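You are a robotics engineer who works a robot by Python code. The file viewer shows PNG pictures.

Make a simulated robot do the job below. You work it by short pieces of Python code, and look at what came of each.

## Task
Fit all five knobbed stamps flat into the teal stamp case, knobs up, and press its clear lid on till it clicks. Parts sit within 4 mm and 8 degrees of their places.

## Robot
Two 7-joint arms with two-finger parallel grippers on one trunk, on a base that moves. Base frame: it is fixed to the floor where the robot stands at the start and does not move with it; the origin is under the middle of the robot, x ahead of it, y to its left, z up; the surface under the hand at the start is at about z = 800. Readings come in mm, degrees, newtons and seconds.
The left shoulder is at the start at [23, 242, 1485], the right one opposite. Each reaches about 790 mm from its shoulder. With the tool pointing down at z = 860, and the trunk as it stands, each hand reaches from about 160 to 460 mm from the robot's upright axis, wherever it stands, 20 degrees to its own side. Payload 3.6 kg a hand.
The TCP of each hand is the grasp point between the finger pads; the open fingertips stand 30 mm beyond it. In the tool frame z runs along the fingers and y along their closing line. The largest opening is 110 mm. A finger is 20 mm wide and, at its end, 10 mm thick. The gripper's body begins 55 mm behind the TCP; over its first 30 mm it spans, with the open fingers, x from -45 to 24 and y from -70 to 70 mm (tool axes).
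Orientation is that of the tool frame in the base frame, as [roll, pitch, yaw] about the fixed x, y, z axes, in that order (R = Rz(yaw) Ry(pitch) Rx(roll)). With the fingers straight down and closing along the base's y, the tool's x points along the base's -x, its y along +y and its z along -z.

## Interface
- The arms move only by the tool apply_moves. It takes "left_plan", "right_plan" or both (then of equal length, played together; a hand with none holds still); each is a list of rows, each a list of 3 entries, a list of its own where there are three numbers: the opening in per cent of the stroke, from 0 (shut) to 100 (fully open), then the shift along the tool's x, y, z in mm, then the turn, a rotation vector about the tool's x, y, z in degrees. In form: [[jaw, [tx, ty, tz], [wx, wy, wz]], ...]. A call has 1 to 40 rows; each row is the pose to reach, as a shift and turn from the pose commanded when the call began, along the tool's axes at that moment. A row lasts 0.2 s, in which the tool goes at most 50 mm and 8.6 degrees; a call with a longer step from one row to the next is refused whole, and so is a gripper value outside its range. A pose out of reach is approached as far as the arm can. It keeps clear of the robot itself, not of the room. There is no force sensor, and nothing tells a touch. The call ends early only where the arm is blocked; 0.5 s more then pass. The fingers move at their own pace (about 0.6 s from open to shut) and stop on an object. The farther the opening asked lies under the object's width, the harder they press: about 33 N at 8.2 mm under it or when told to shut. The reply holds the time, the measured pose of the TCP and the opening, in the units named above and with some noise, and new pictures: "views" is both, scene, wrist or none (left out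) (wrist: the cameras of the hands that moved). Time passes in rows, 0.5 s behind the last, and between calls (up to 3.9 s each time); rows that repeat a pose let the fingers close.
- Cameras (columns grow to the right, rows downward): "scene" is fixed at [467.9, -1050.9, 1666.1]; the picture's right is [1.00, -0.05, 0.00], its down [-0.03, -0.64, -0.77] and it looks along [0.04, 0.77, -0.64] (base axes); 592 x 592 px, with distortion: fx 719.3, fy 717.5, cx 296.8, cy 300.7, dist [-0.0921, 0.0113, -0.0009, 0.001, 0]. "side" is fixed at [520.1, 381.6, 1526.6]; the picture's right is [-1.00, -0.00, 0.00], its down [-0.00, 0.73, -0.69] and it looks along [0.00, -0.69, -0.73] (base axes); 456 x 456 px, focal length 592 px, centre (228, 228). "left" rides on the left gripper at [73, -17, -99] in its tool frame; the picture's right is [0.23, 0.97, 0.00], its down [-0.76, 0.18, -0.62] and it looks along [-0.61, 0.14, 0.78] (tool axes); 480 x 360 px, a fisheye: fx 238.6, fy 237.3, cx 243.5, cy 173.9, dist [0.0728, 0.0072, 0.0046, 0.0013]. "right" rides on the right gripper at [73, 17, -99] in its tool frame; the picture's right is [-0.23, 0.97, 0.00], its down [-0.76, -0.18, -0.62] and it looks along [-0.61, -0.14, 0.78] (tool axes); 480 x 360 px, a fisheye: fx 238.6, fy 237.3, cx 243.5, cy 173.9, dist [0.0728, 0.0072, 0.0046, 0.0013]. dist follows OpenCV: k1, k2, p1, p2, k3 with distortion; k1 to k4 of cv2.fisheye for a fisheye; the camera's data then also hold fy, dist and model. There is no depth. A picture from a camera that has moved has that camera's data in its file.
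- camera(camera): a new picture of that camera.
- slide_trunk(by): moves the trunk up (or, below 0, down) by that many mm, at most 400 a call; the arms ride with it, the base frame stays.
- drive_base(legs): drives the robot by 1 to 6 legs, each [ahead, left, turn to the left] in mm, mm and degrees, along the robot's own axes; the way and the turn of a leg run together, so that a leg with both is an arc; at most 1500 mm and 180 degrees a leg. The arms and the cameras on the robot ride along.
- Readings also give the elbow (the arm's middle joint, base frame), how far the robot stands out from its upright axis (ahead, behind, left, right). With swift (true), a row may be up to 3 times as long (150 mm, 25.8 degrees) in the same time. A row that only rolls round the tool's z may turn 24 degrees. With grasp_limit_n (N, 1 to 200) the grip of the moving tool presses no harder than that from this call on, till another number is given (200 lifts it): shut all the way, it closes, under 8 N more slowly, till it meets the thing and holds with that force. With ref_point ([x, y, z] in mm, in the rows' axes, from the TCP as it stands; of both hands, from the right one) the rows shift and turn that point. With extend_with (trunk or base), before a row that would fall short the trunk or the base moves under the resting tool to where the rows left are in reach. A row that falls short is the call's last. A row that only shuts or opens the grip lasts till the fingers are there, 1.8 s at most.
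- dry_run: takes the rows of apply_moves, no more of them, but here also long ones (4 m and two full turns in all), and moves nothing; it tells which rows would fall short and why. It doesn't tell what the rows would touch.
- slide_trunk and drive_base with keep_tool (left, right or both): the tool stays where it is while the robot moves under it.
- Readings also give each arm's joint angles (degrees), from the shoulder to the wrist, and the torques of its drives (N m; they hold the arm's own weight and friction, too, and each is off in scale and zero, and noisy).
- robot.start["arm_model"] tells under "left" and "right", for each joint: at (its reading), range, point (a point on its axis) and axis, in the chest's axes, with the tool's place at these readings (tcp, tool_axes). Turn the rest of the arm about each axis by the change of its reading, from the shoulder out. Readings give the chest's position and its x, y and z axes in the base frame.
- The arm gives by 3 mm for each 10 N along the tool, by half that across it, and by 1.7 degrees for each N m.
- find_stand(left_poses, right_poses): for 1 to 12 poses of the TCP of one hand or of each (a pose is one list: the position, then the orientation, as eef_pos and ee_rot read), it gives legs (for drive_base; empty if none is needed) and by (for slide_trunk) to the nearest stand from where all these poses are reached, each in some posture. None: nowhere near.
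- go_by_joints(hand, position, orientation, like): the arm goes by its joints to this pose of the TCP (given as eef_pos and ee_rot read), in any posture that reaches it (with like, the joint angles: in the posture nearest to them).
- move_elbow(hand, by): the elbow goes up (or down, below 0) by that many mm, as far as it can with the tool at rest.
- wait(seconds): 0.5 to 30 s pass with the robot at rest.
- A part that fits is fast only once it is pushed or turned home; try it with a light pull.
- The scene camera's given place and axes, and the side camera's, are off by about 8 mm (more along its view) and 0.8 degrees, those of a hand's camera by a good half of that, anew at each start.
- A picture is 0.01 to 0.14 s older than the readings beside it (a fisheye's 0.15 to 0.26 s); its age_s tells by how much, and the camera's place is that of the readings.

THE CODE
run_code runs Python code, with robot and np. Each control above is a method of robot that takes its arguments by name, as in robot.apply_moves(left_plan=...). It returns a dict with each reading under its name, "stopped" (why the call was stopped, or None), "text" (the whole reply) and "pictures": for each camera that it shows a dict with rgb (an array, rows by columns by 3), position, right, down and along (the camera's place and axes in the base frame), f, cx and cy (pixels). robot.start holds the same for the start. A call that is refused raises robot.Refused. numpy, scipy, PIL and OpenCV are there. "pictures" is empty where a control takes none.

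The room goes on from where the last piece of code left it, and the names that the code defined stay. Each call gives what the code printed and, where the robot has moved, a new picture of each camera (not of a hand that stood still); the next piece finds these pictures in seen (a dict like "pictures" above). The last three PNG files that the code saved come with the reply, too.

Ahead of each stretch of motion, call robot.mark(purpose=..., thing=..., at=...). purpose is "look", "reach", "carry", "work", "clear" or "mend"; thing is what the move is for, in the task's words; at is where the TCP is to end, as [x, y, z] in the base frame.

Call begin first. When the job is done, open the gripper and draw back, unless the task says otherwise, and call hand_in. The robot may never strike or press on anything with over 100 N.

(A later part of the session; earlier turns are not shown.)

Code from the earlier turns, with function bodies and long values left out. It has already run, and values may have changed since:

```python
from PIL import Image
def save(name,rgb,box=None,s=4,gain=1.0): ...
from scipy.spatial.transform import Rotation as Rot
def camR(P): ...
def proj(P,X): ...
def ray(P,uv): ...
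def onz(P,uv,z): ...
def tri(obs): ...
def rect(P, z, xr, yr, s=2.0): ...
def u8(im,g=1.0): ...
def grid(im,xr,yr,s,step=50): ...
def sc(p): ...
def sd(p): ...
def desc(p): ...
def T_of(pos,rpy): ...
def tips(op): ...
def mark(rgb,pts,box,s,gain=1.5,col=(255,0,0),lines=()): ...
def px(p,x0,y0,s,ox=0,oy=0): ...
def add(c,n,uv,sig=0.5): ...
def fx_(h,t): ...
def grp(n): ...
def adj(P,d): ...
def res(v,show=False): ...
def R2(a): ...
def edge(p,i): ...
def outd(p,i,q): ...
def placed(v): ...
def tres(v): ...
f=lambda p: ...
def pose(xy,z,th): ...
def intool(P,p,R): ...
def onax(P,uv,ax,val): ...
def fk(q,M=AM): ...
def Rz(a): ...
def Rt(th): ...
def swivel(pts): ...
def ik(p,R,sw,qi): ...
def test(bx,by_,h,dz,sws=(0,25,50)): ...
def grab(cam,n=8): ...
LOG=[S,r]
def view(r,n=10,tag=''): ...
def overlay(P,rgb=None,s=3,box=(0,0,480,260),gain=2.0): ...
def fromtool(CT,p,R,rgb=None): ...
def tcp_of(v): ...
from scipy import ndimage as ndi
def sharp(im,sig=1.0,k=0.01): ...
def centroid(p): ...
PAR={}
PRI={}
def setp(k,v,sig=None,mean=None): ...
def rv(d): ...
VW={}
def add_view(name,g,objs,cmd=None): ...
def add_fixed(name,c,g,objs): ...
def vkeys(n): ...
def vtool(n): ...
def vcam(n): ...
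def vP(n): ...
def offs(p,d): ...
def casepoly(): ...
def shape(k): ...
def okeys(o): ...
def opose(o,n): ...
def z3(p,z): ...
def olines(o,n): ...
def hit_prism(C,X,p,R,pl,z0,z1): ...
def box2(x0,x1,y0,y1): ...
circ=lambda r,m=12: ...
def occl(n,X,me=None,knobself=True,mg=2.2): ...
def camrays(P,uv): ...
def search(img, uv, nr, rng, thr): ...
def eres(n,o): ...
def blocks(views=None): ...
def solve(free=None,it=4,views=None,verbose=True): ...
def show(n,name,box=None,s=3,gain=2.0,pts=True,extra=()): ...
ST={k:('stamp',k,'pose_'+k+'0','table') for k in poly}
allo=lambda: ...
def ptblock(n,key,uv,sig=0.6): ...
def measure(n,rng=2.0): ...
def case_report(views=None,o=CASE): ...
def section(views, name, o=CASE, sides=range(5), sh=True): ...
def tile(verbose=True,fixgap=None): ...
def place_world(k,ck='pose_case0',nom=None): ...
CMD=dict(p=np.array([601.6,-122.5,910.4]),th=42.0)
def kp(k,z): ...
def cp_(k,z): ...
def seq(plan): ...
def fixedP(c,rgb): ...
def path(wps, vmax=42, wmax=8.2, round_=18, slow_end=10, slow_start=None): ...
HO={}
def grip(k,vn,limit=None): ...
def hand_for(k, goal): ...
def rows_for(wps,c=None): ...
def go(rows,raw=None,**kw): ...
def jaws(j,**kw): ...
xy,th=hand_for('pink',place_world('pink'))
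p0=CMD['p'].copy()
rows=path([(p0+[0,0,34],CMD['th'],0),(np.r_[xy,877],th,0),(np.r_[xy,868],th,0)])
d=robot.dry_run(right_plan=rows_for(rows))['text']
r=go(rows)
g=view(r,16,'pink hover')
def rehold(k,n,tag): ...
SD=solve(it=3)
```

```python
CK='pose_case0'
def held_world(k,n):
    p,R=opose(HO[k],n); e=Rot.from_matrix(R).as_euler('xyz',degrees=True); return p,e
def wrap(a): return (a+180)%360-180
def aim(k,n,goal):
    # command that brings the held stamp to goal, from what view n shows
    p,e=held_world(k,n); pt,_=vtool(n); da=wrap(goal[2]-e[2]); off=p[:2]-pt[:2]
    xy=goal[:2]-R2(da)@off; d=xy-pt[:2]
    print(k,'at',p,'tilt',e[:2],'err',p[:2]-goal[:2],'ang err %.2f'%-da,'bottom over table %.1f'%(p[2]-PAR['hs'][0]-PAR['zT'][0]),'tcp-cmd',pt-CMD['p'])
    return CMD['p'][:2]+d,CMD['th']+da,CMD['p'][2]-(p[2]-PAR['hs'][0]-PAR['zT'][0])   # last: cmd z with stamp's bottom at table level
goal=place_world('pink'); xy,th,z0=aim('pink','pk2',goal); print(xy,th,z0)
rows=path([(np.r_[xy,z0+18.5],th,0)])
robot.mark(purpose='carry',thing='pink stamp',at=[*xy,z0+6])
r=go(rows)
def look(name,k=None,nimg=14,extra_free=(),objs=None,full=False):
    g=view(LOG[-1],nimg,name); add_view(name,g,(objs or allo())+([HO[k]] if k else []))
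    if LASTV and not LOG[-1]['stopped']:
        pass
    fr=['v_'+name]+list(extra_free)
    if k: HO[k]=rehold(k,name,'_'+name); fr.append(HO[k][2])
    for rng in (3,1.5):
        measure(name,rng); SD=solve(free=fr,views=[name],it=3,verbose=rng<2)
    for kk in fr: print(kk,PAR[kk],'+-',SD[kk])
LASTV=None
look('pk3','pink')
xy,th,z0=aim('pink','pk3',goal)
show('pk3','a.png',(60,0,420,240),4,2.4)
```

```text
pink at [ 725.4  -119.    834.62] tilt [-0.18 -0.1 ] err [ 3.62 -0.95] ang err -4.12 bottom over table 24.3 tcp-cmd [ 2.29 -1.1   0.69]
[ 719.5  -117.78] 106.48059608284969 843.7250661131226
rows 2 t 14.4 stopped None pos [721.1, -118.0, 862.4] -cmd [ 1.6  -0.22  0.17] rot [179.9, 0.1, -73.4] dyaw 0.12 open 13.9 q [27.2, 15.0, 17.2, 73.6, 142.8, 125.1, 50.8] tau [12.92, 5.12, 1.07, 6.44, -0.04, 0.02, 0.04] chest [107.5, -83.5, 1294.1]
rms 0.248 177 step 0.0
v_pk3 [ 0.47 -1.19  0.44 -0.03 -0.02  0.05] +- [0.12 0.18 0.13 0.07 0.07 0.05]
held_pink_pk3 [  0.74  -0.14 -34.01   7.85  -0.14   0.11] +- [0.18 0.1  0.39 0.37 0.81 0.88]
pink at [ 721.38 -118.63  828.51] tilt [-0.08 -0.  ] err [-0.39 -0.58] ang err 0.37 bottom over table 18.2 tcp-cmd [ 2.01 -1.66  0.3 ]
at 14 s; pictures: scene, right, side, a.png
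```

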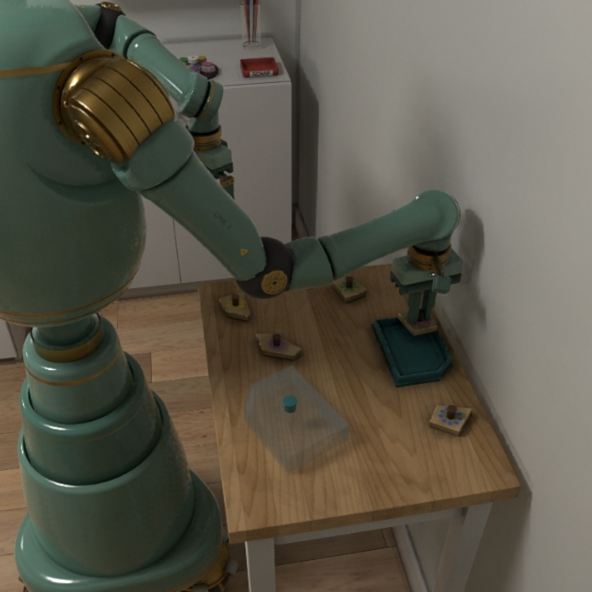

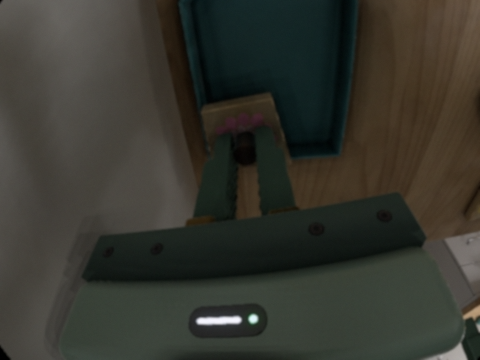

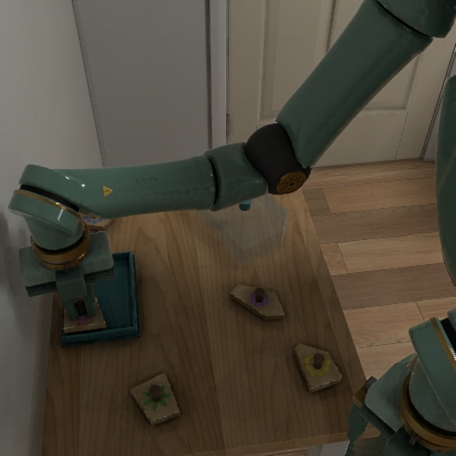

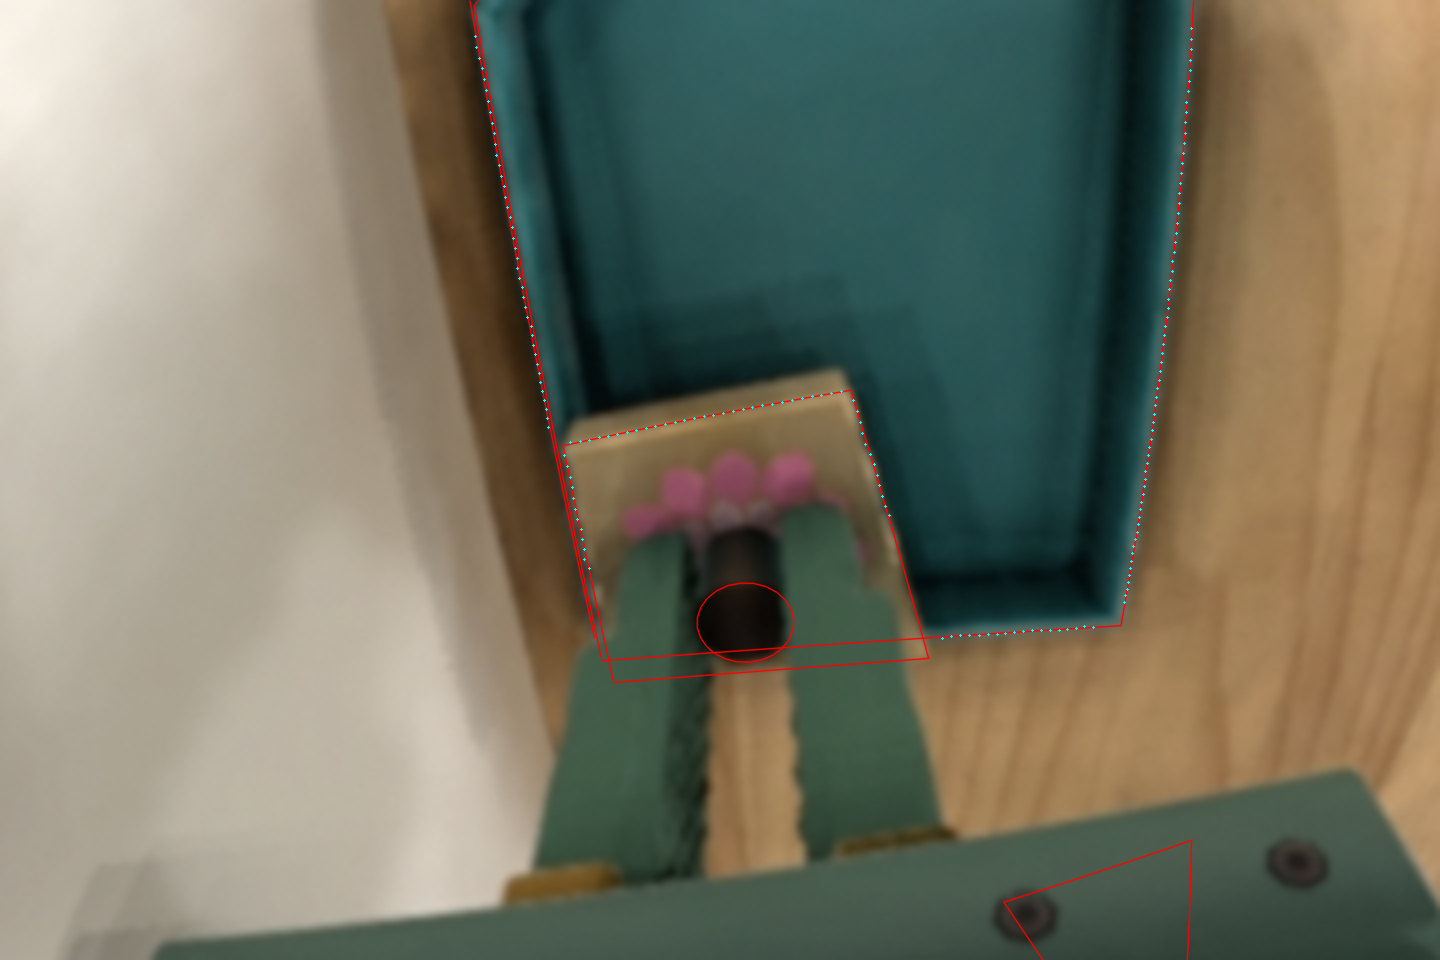

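```python
rows=path([(np.r_[xy,z0+6.0],th,0)],vmax=8,slow_start=6,slow_end=5)
r=go(rows)
look('pk4','pink')
_=aim('pink','pk4',goal); case_report(['pk3','pk4'])
show('pk4','a.png',(60,0,420,240),4,2.6,pts=False)
save('b.png',sharp(VW['pk4']['rgb'],1,.01),(160,40,370,200),6,3.5)
```

```text
rows 2 t 15.4 stopped None pos [721.4, -116.6, 849.9] -cmd [ 1.51  0.6  -0.16] rot [179.9, 0.2, -73.9] dyaw -0.02 open 13.9 q [27.6, 13.7, 18.7, 71.2, 142.9, 121.6, 52.0] tau [13.03, 5.36, 0.79, 6.3, 0.0, 0.03, 0.01] chest [107.5, -83.5, 1294.1]
rms 0.234 204 step 0.0
v_pk4 [ 0.44 -1.6  -0.08 -0.05 -0.02  0.04] +- [0.1  0.16 0.1  0.06 0.07 0.05]
held_pink_pk4 [  0.74  -0.09 -33.91   8.09  -0.22   0.24] +- [0.17 0.1  0.38 0.35 0.78 0.88]
pink at [ 721.52 -118.17  816.06] tilt [-0.13  0.12] err [-0.25 -0.13] ang err 0.09 bottom over table 5.7 tcp-cmd [ 1.82 -1.77 -0.08]
pk3 {3: 0.09, 4: -0.0, 7: -0.04}
pk4 {3: 0.07, 4: -0.03, 7: -0.02}
at 15 s; pictures: scene, right, side, a.png, b.png
```

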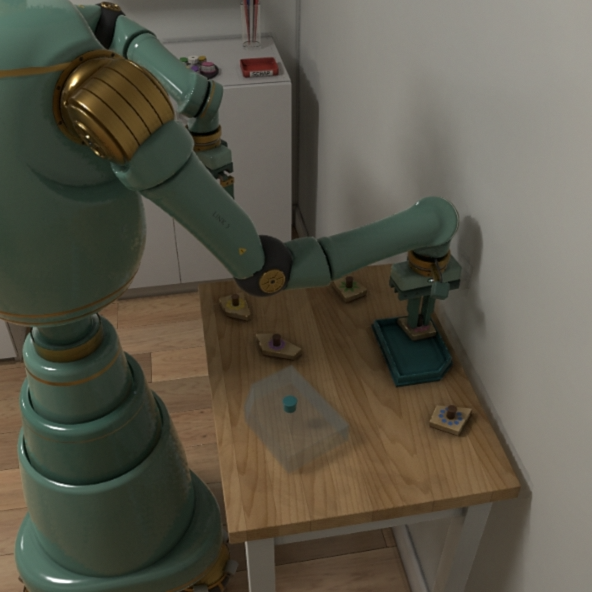

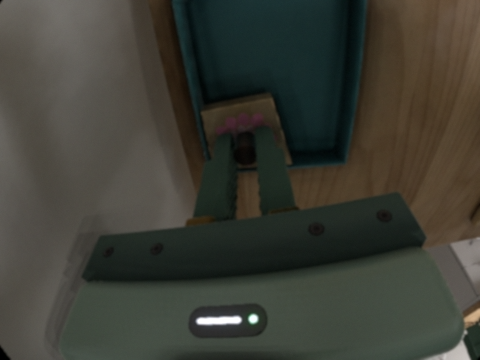

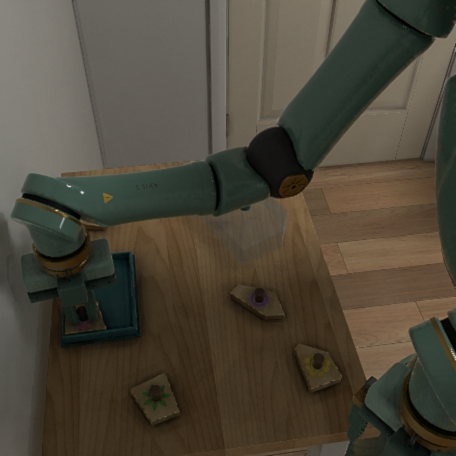

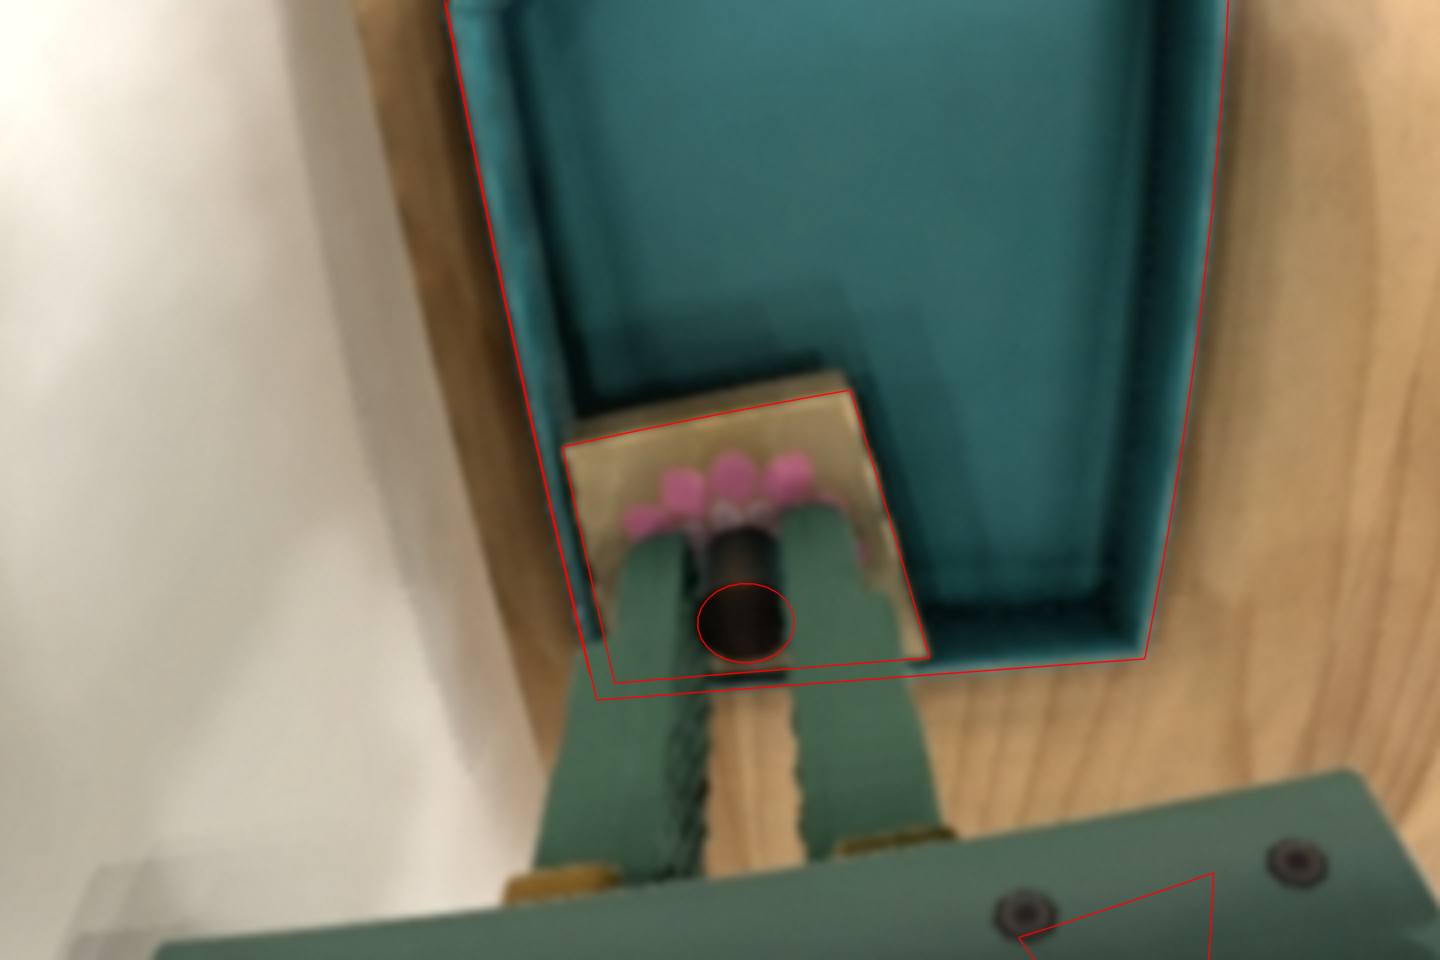

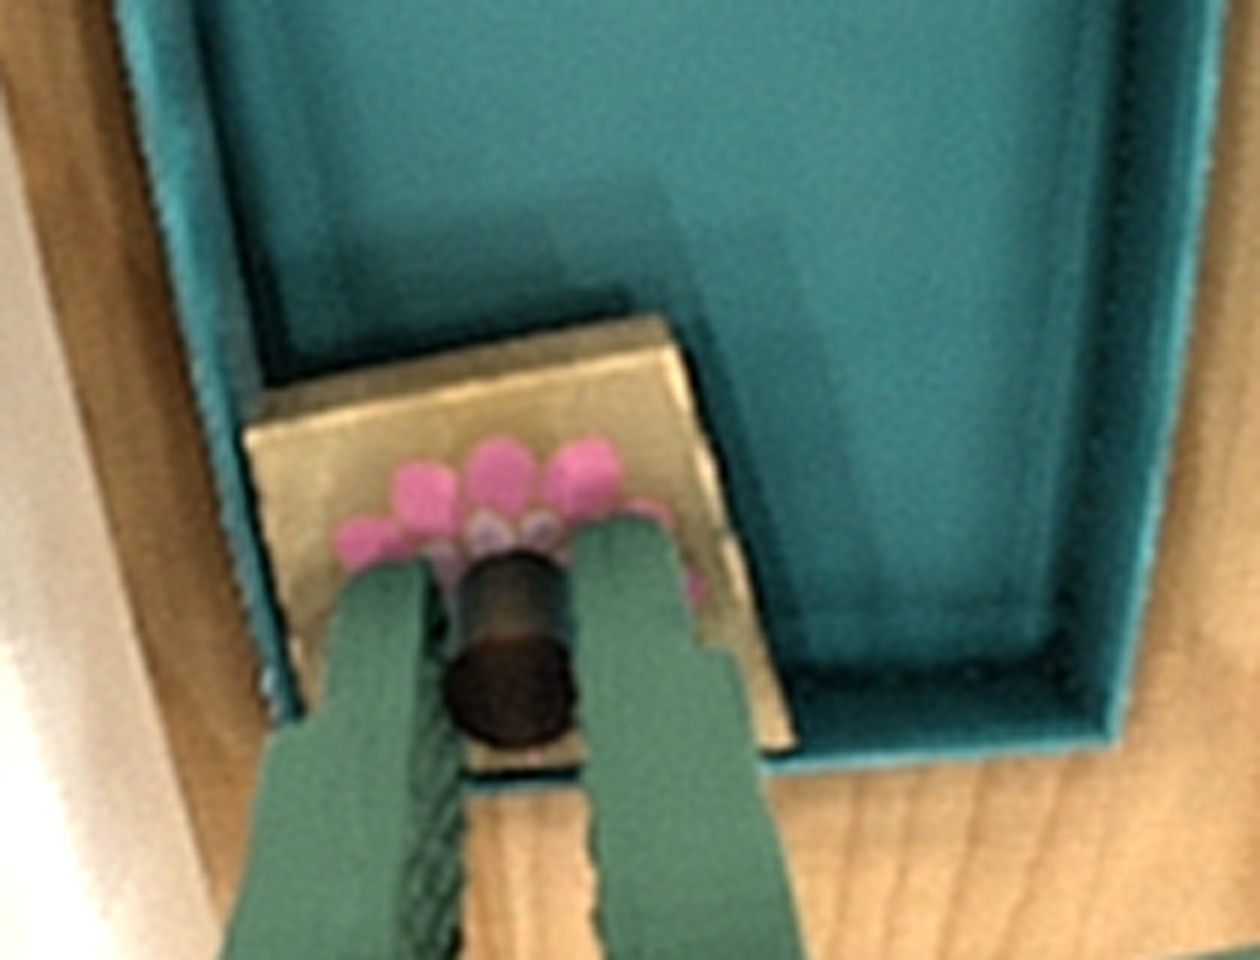

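```python
def release(k,n,name):
    p,e=held_world(k,n)
    robot.mark(purpose='clear',thing=k+' stamp',at=(CMD['p']+[0,0,35]).tolist())
    r=jaws(26)
    setp('pose_'+k+'1',[p[0],p[1],e[2]],[2,2,4]); ST[k]=('stamp',k,'pose_'+k+'1','case'); HO.pop(k)
    look(name,extra_free=['pose_'+k+'1'])
    print(k,'released: before',p,e,'goal',place_world(k,CK))
release('pink','pk4','pk5')
SD=solve(free=['v_pk5','pose_pink1','floor'],views=['pk5'],it=3); print(PAR['floor'],SD['floor'],PAR['pose_pink1'])
show('pk5','a.png',(60,0,420,240),4,2.6,pts=True)
Image.fromarray(np.hstack([mark(sharp(VW[n]['rgb'],1,.01),[],(180,70,320,230),5,3.4) for n in ['pk4','pk5']])).save('b.png')
```

```text
rows 1 t 16.0 stopped None pos [721.9, -116.4, 849.8] -cmd [ 2.01  0.8  -0.26] rot [179.8, 0.2, -73.9] dyaw -0.02 open 28.7 q [27.8, 13.8, 18.7, 71.0, 142.9, 121.5, 52.0] tau [13.19, 5.69, 0.83, 6.56, -0.04, 0.04, 0.0] chest [107.5, -83.5, 1294.1]
rms 0.303 217 step 0.079
v_pk5 [-0.23 -2.55 -0.1  -0.03  0.    0.05] +- [0.09 0.14 0.1  0.06 0.07 0.05]
pose_pink1 [ 721.35 -118.34  114.23] +- [0.12 0.12 0.26]
pink released: before [ 721.52 -118.17  816.06] [ -0.13   0.12 114.22] goal [ 721.77 -118.05  114.14]
rms 0.273 217 step 0.029
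[4.73] [0.32] [ 721.33 -117.96  114.19]
at 16 s; pictures: scene, right, side, a.png, b.png
```

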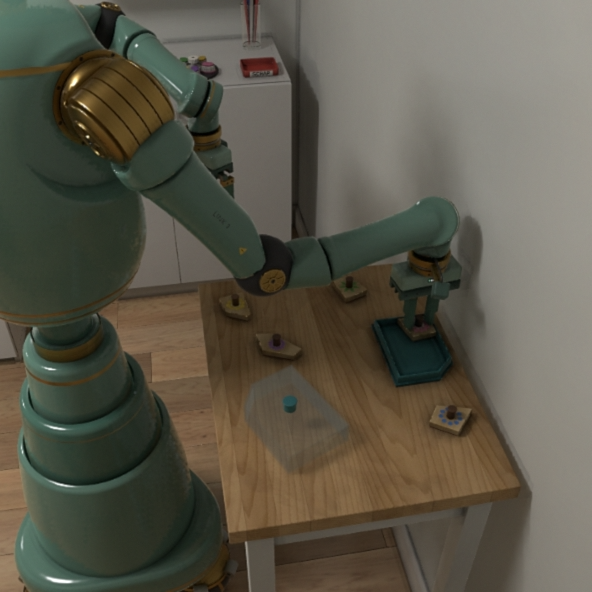

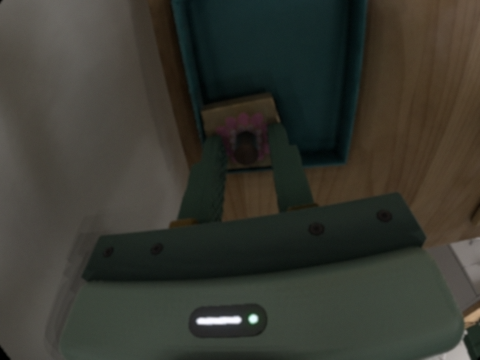

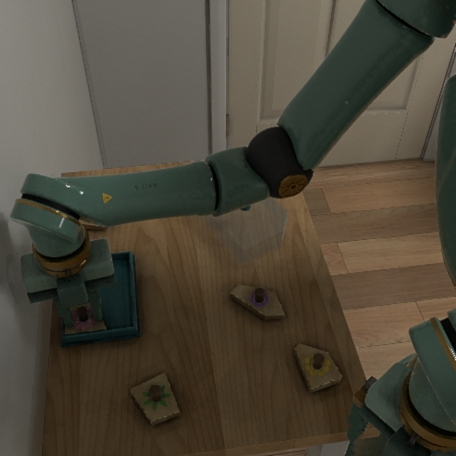

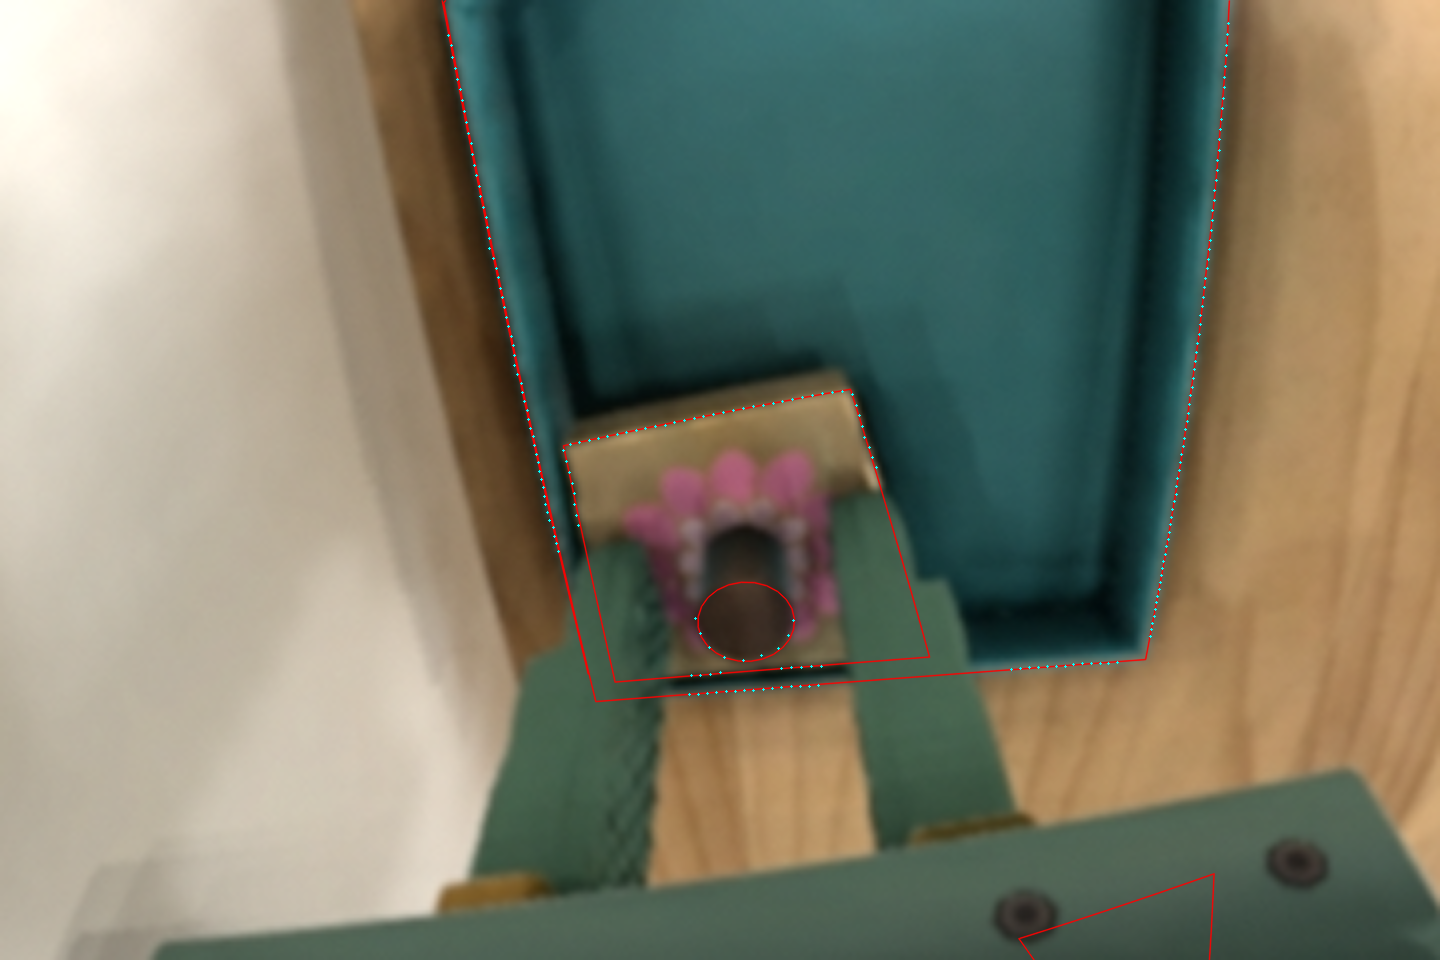

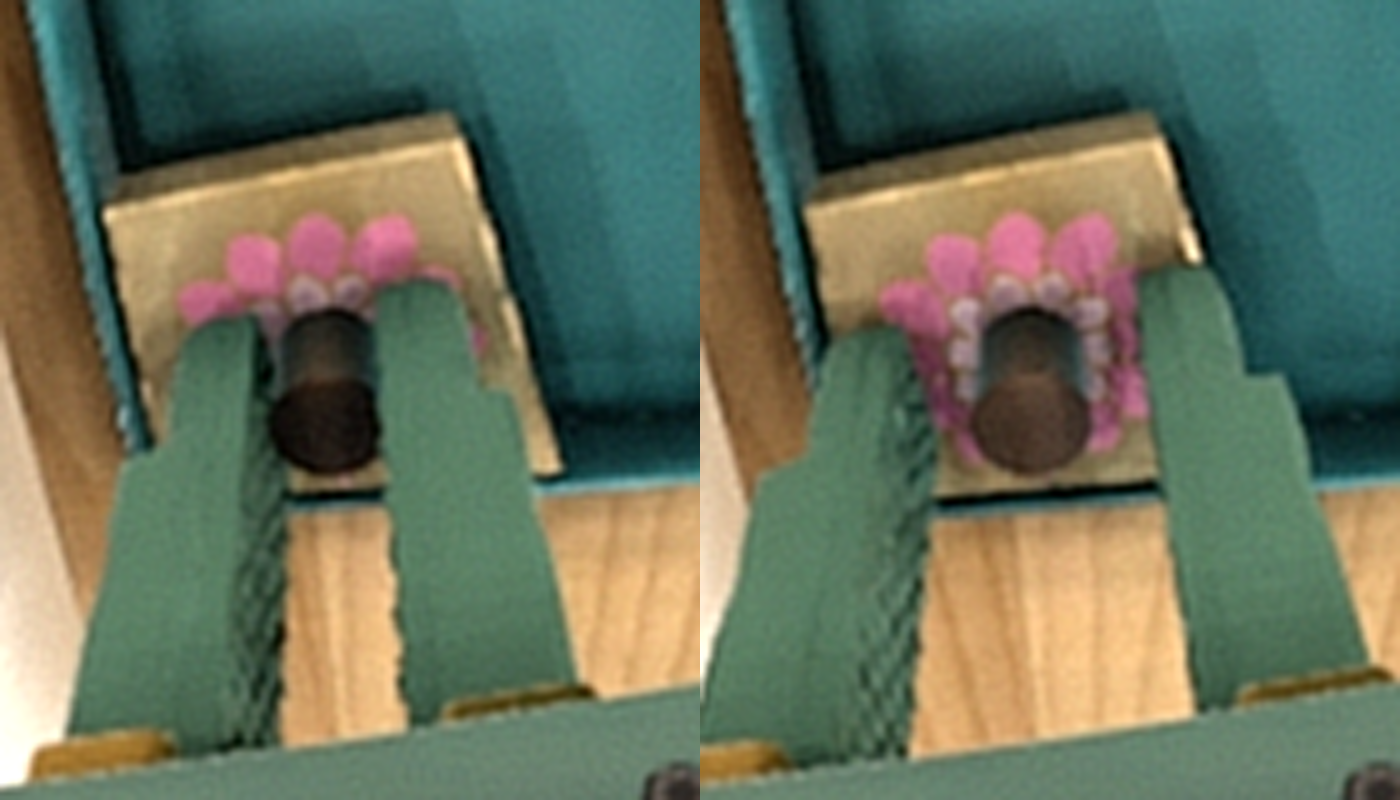

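```python
def reach(k,th,name,zc=884,zh=868,off=(0,0)):
    p0=CMD['p'].copy(); xy=PAR[ST[k][2]][:2]-np.array(off)
    rows=path([(np.r_[p0[:2],zc],CMD['th'],CMD['jaw']),(np.r_[xy,zc],th,28),(np.r_[xy,zh],th,28)],round_=14)
    d=robot.dry_run(right_plan=rows_for(rows))['text']; assert 'every row' in d,d
    robot.mark(purpose='reach',thing=k+' stamp',at=[*xy,844])
    go(rows); look(name)
def down_to(k,n):
    p,R=vtool(n); po,_=opose(ST[k],n); d=po+[0,0,34]-p; print('move by',d)
    go(path([(CMD['p']+d,CMD['th'],CMD['jaw'])],vmax=14,slow_start=10,slow_end=8))
def refit(keys=('he','zT','hs','floor','knob','pose_case0','case'),views=None):
    for n in (views or VW): measure(n,1.5)
    SD=solve(it=2)
    for k in keys: print(k,PAR[k],'+-',SD[k])
    return SD
reach('purple',137,'pu1',off=(1,-.5))
SD=refit(); print({n:PAR['v_'+n][:3] for n in VW if 'v_'+n in PAR})
print(vtool('pu1')[0]-CMD['p'],PAR['pose_purple0'])
show('pu1','a.png',gain=2.2)
```

```text
rows 10 t 18.5 stopped None pos [469.8, -155.6, 866.9] -cmd [ 1.74 -0.27 -1.1 ] rot [-179.6, 0.2, -42.9] dyaw 0.10 open 29.9 q [-17.4, 13.0, 4.3, 128.7, 143.4, 136.1, 38.9] tau [1.96, 1.99, 2.12, 5.98, 0.06, -0.07, -0.02] chest [107.4, -83.5, 1294.3]
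rms 0.384 182 step 0.007
v_pu1 [ 1.19 -1.46  0.9  -0.12 -0.1  -0.05] +- [0.1  0.1  0.19 0.05 0.05 0.04]
rms 0.332 3051 step 0.087
he [ 5.22 -0.38 -3.85  0.3  -0.14 -0.28] +- [0.14 0.18 0.2  0.04 0.05 0.07]
zT [797.24] +- [0.4]
hs [13.08] +- [0.21]
floor [4.53] +- [0.42]
knob [19.07  7.23] +- [0.17 0.09]
pose_case0 [ 707.3  -165.8     8.93] +- [0.25 0.26 0.09]
case [51.34 73.25 32.1  29.66  3.97 18.49  4.49] +- [0.28 0.29 0.61 0.65 0.29 0.4  0.84]
{'h0': array([0.53, 0.72, 0.09]), 'h1': array([ 0.19,  0.83, -0.38]), 'h2': array([ 0.28, -0.45,  0.34]), 'pk1': array([-1.12,  0.99,  0.09]), 'pk1c': array([-0.94,  1.19, -0.27]), 'pk2': array([ 0.58,  0.18, -0.15]), 'pk3': array([ 0.12, -0.3 ,  0.21]), 'pk4': array([ 0.08, -0.7 , -0.31]), 'pk5': array([-0.62, -1.56, -0.4 ]), 'pu1': array([ 0.88, -0.85,  0.82])}
[ 3.06 -1.05  0.56] [ 468.77 -155.36    0.  ]
at 18 s; pictures: scene, right, side, a.png
```

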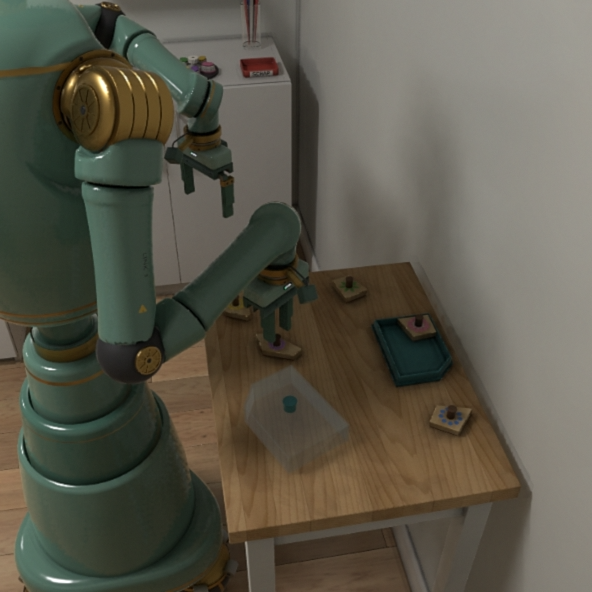

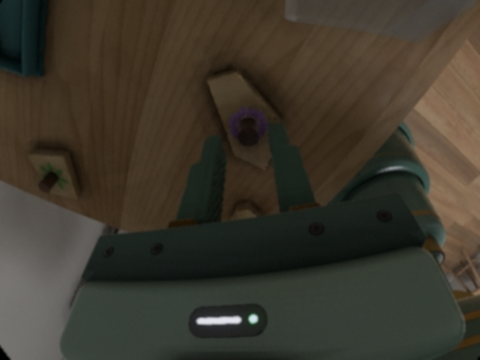

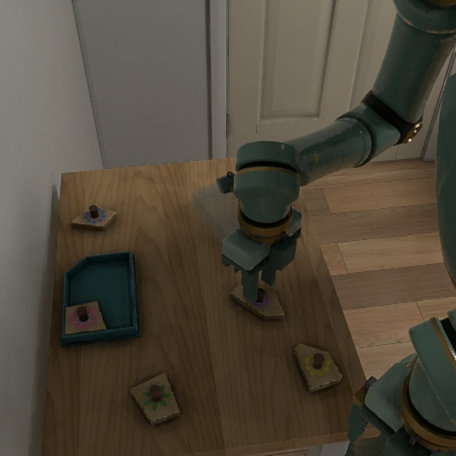

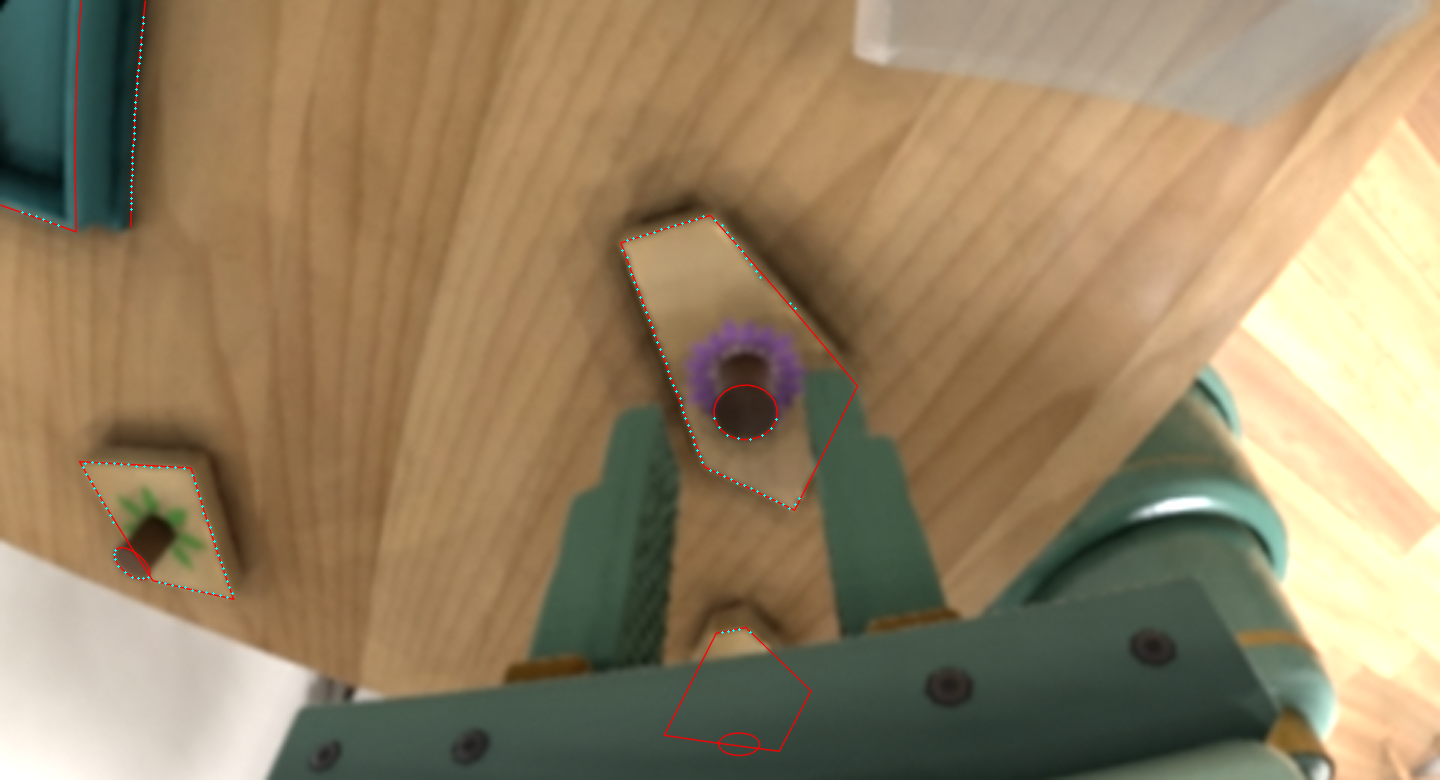

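```python
def grip(k,n,name):
    p,R=vtool(n); po,Ro=opose(ST[k],n); Rr=R@np.diag([-1.,1,-1]); t=Rr.T@(po-p); a=Rot.from_matrix(Rr.T@Ro).as_euler('xyz',degrees=True); print('knob in hand',t,a)
    r=jaws(0,grasp_limit_n=20)
    setp('held_'+k,[t[0],0,t[2],a[2],0,0],[1.5,0.7,0.5,4,1,1]); HO[k]=('stamp',k,'held_'+k,'hand'); ST.pop(k)
    look(name,k,nimg=10); return r
down_to('purple','pu1'); look('pu2',nimg=10)
r=grip('purple','pu2','pu3')
show('pu3','a.png',(100,20,400,240),4,2.4)
```

```text
move by [ -2.34   1.02 -24.25]
rows 3 t 19.4 stopped None pos [467.1, -155.1, 844.7] -cmd [ 1.39 -0.79  0.95] rot [-179.7, 0.2, -43.1] dyaw -0.10 open 29.8 q [-18.0, 8.6, 5.5, 124.7, 144.1, 129.0, 39.0] tau [2.18, 1.96, 0.87, 6.07, 0.14, 0.24, 0.04] chest [107.2, -83.5, 1294.3]
rms 0.408 136 step 0.057
v_pu2 [ 1.42 -0.75  3.38  0.09 -0.1  -0.01] +- [0.09 0.09 0.2  0.06 0.06 0.04]
knob in hand [  0.26   0.17 -37.28] [  -0.44    0.21 -136.91]
rows 1 t 20.3 stopped None pos [466.9, -154.7, 844.8] -cmd [ 1.19 -0.39  1.05] rot [-179.8, 0.1, -43.0] dyaw 0.00 open 13.7 q [-17.9, 8.7, 5.3, 124.7, 143.8, 129.4, 39.0] tau [2.13, 1.93, 1.45, 6.41, -0.12, -0.21, 0.05] chest [107.3, -83.5, 1294.2]
rms 0.316 143 step 0.044
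v_pu3 [ 1.57 -0.65  0.03 -0.06 -0.03 -0.03] +- [0.26 0.42 0.33 0.06 0.06 0.06]
held_purple_pu3 [   0.87   -0.54  -36.73 -137.82   -1.47    1.04] +- [0.19 0.18 0.46 0.43 0.8  0.9 ]
at 20 s; pictures: scene, right, side, a.png
```

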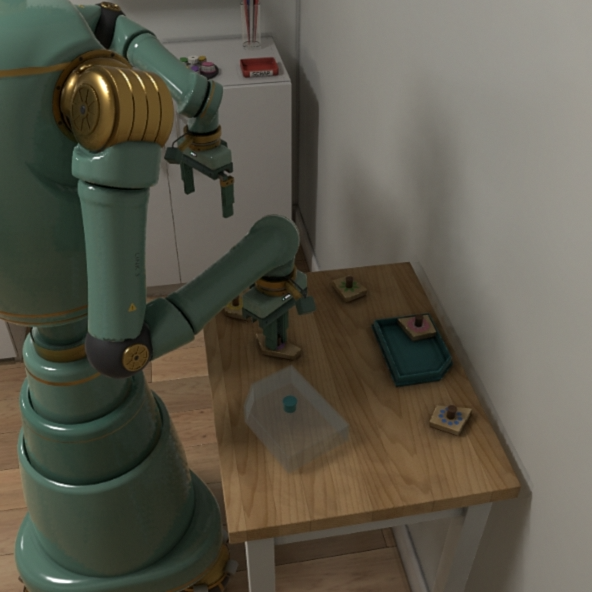

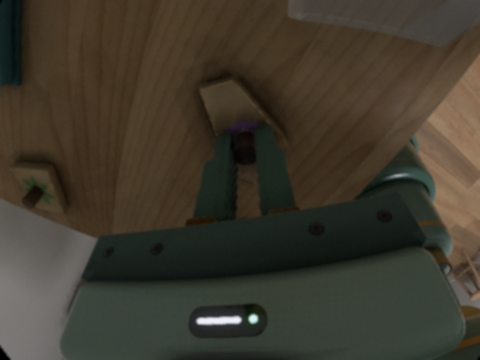

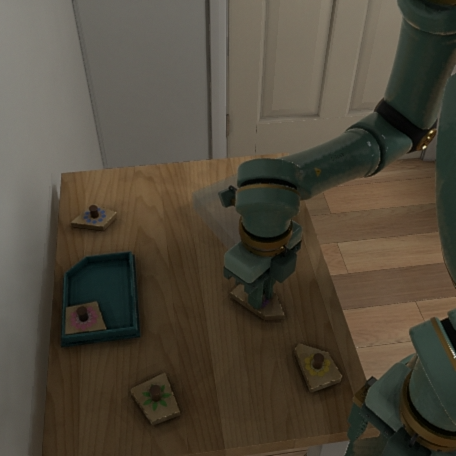

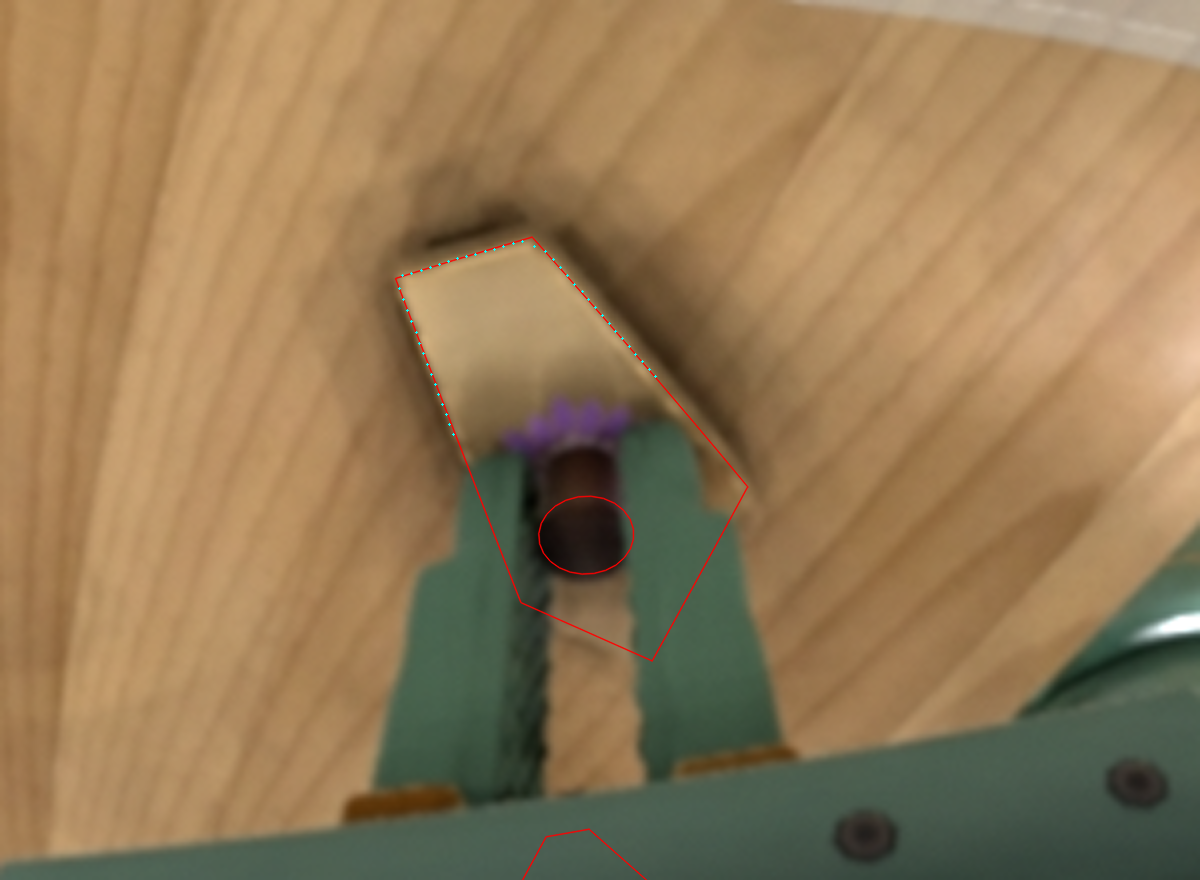

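```python
def show2(ns,name,box,s=5,gain=3.0,lines=True):
    ims=[]
    for n in ns:
        w=VW[n]; keep=w['rgb']; w['rgb']=sharp(keep,1,.01)
        if lines: show(n,'_t.png',box,s,gain); ims.append(np.array(Image.open('_t.png')))
        else: ims.append(mark(w['rgb'],[],box,s,gain))
        w['rgb']=keep
    Image.fromarray(np.hstack(ims)).save(name)
import os
show2(['pu1','pu2','pu3'],'a.png',(190,60,300,200),5,2.8)
show2(['pu1','pu2','pu3'],'b.png',(190,60,300,200),5,2.8,False)
os.remove('_t.png')
```

```text
at 20 s; pictures: a.png, b.png
```

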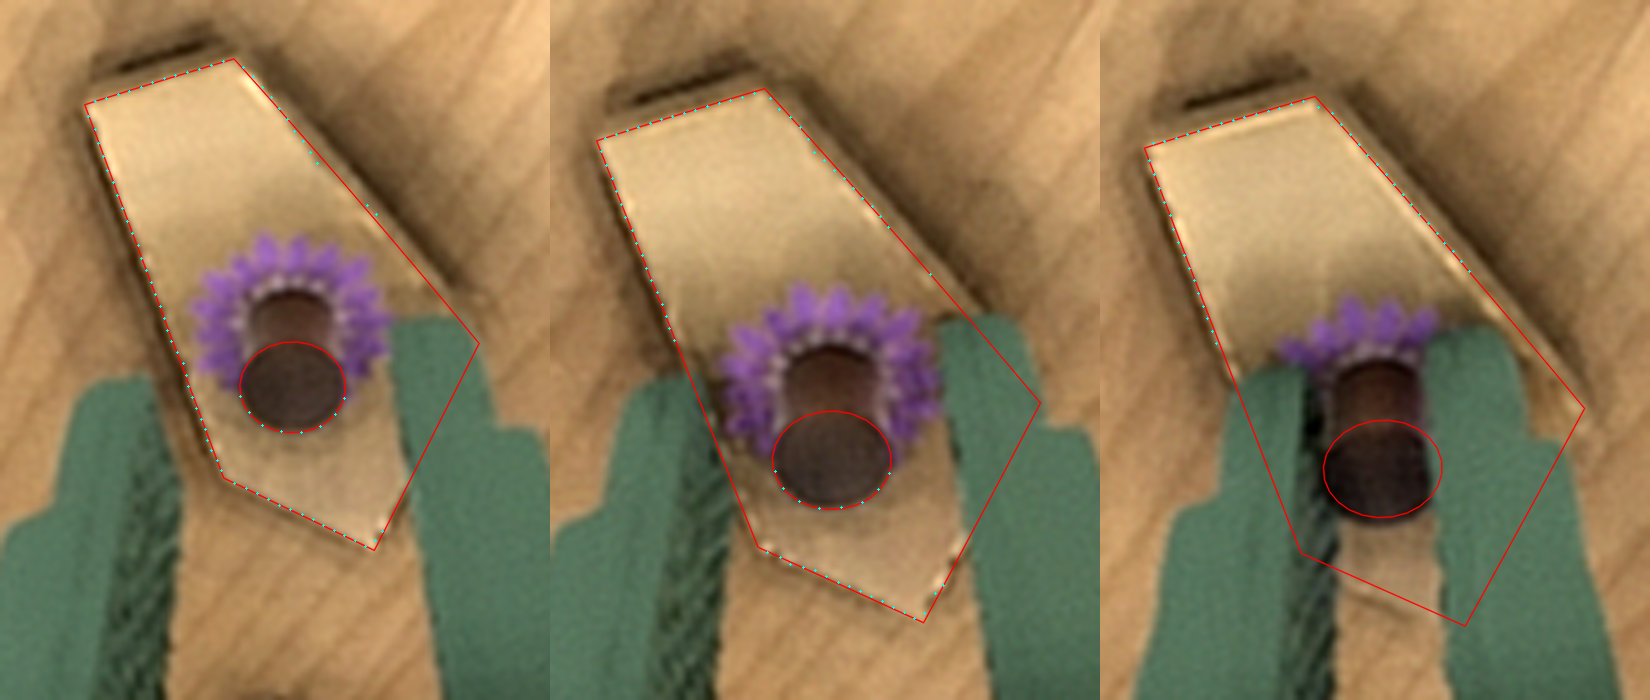

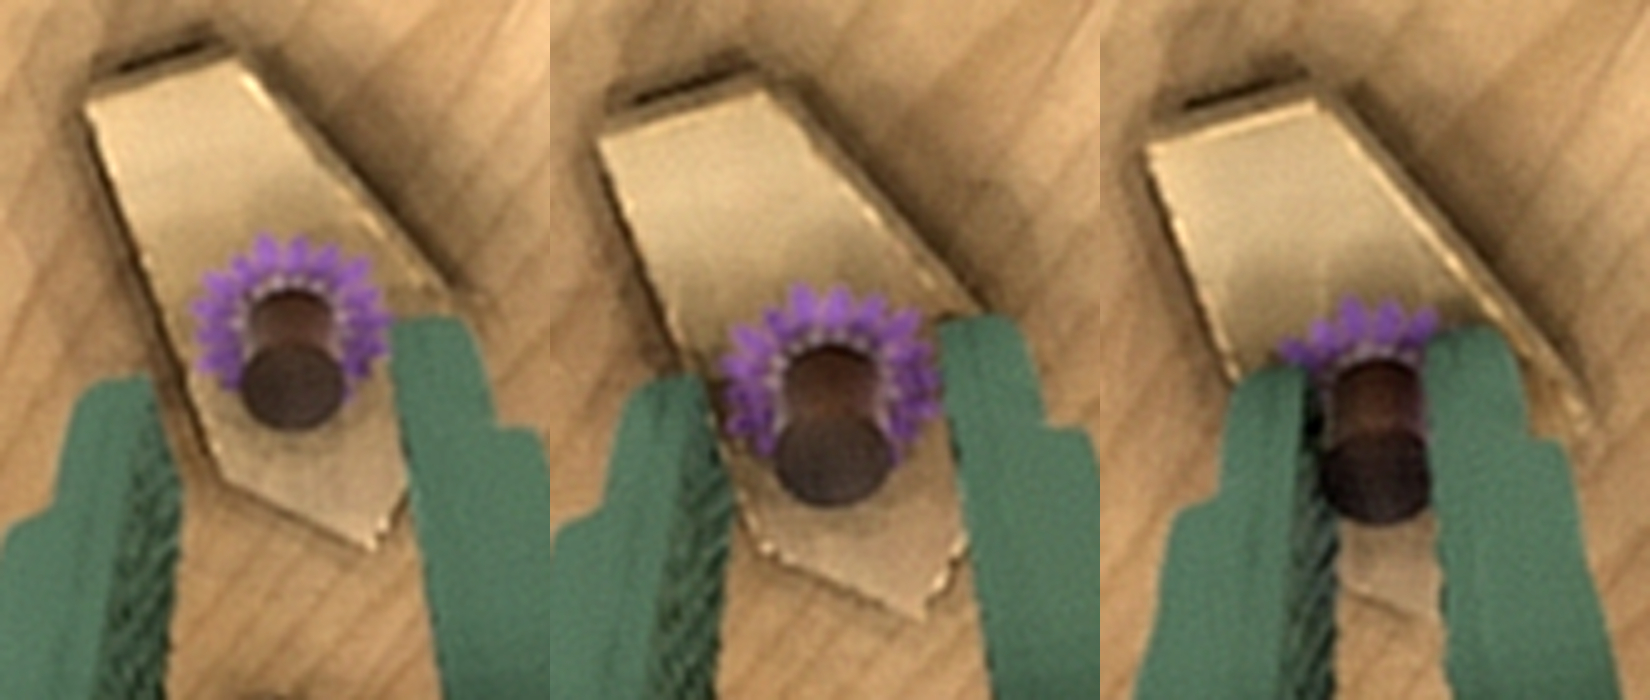

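```python
for n in ['pu2','pu1','pk2','pk3','pk4','pk1']: PRI['v_'+n][1][:3]=[1,1,3]
g=grab('right',3); print(np.abs(ndi.gaussian_filter(g['rgb']-VW['pu3']['rgb'],(2,2,0))).max(),g['position'],VW['pu3']['P']['position'],g['age_s'])
k='held_purple_pu3'; setp(k,[0.3,0,-34.0,-137,0,0],[1.5,0.7,0.5,4,1,1])
for rng in (2.5,1.5):
    measure('pu3',rng); SD=solve(free=[k,'v_pu3'],views=['pu3'],it=3)
print(PAR[k],SD[k],PAR['v_pu3'])
SD=refit(); print(PAR[k],SD[k]); print({n:PAR['v_'+n][:3] for n in VW if 'v_'+n in PAR})
NOM=tile()
show2(['pu1','pu2','pu3'],'a.png',(190,60,300,200),5,2.8); os.remove('_t.png')
```

```text
7.6502523 [ 509.3 -217.3  942.6] [ 509.3 -217.3  942.6] 0.18
rms 0.301 148 step 0.03
rms 0.27 147 step 0.001
[   0.35   -0.12  -33.85 -137.96   -0.4     0.24] [0.16 0.17 0.43 0.39 0.73 0.65] [ 1.57 -0.65  0.03 -0.06 -0.03 -0.03]
rms 0.328 3360 step 0.117
he [ 5.16 -0.38 -3.89  0.27 -0.12 -0.26] +- [0.14 0.18 0.2  0.04 0.04 0.08]
zT [796.99] +- [0.44]
hs [13.22] +- [0.2]
floor [4.54] +- [0.44]
knob [19.12  7.23] +- [0.16 0.08]
pose_case0 [ 707.17 -165.74    8.9 ] +- [0.29 0.3  0.09]
case [51.39 73.29 32.14 29.68  3.96 18.57  4.91] +- [0.29 0.29 0.61 0.65 0.3  0.41 0.87]
[   0.47   -0.04  -33.91 -137.94   -0.36    0.23] [0.23 0.21 0.44 0.42 0.77 0.68]
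{'h0': array([0.21, 0.67, 0.16]), 'h1': array([ 0.1 ,  0.91, -0.17]), 'h2': array([ 0.03, -0.33,  0.42]), 'pk1': array([-1.47,  1.18,  0.12]), 'pk1c': array([-1.27,  1.35, -0.29]), 'pk2': array([ 0.59,  0.14, -0.09]), 'pk3': array([ 0.13, -0.39,  0.29]), 'pk4': array([ 0.09, -0.79, -0.25]), 'pk5': array([-0.63, -1.61, -0.35]), 'pu1': array([ 0.6 , -0.8 ,  1.08]), 'pu2': array([ 1.23, -0.9 ,  4.23]), 'pu3': array([ 1.23, -0.48,  0.07])}
wall inset 3.90+-0.16 gap 0.28+-0.24 rms 0.13
[-0.17  0.16  0.25 -0.37 -0.07 -0.11 -0.24  0.19 -0.02 -0.05  0.09  0.16  0.01 -0.05 -0.11  0.05  0.    0.23  0.11 -0.14  0.1  -0.03 -0.03  0.1
  0.1  -0.03 -0.03  0.1  -0.04 -0.13 -0.13 -0.05  0.17 -0.17 -0.18  0.19  0.04 -0.02 -0.02  0.03  0.05 -0.05 -0.04  0.06]
yellow [ 27.3   -9.67 -14.69]
green [-25.51  38.93 -22.39]
pink [ 21.51  45.59 105.19]
purple [  -6.14  -51.24 -140.24]
blue [ -23.86  -13.1  -145.87]
at 20 s; pictures: a.png
```

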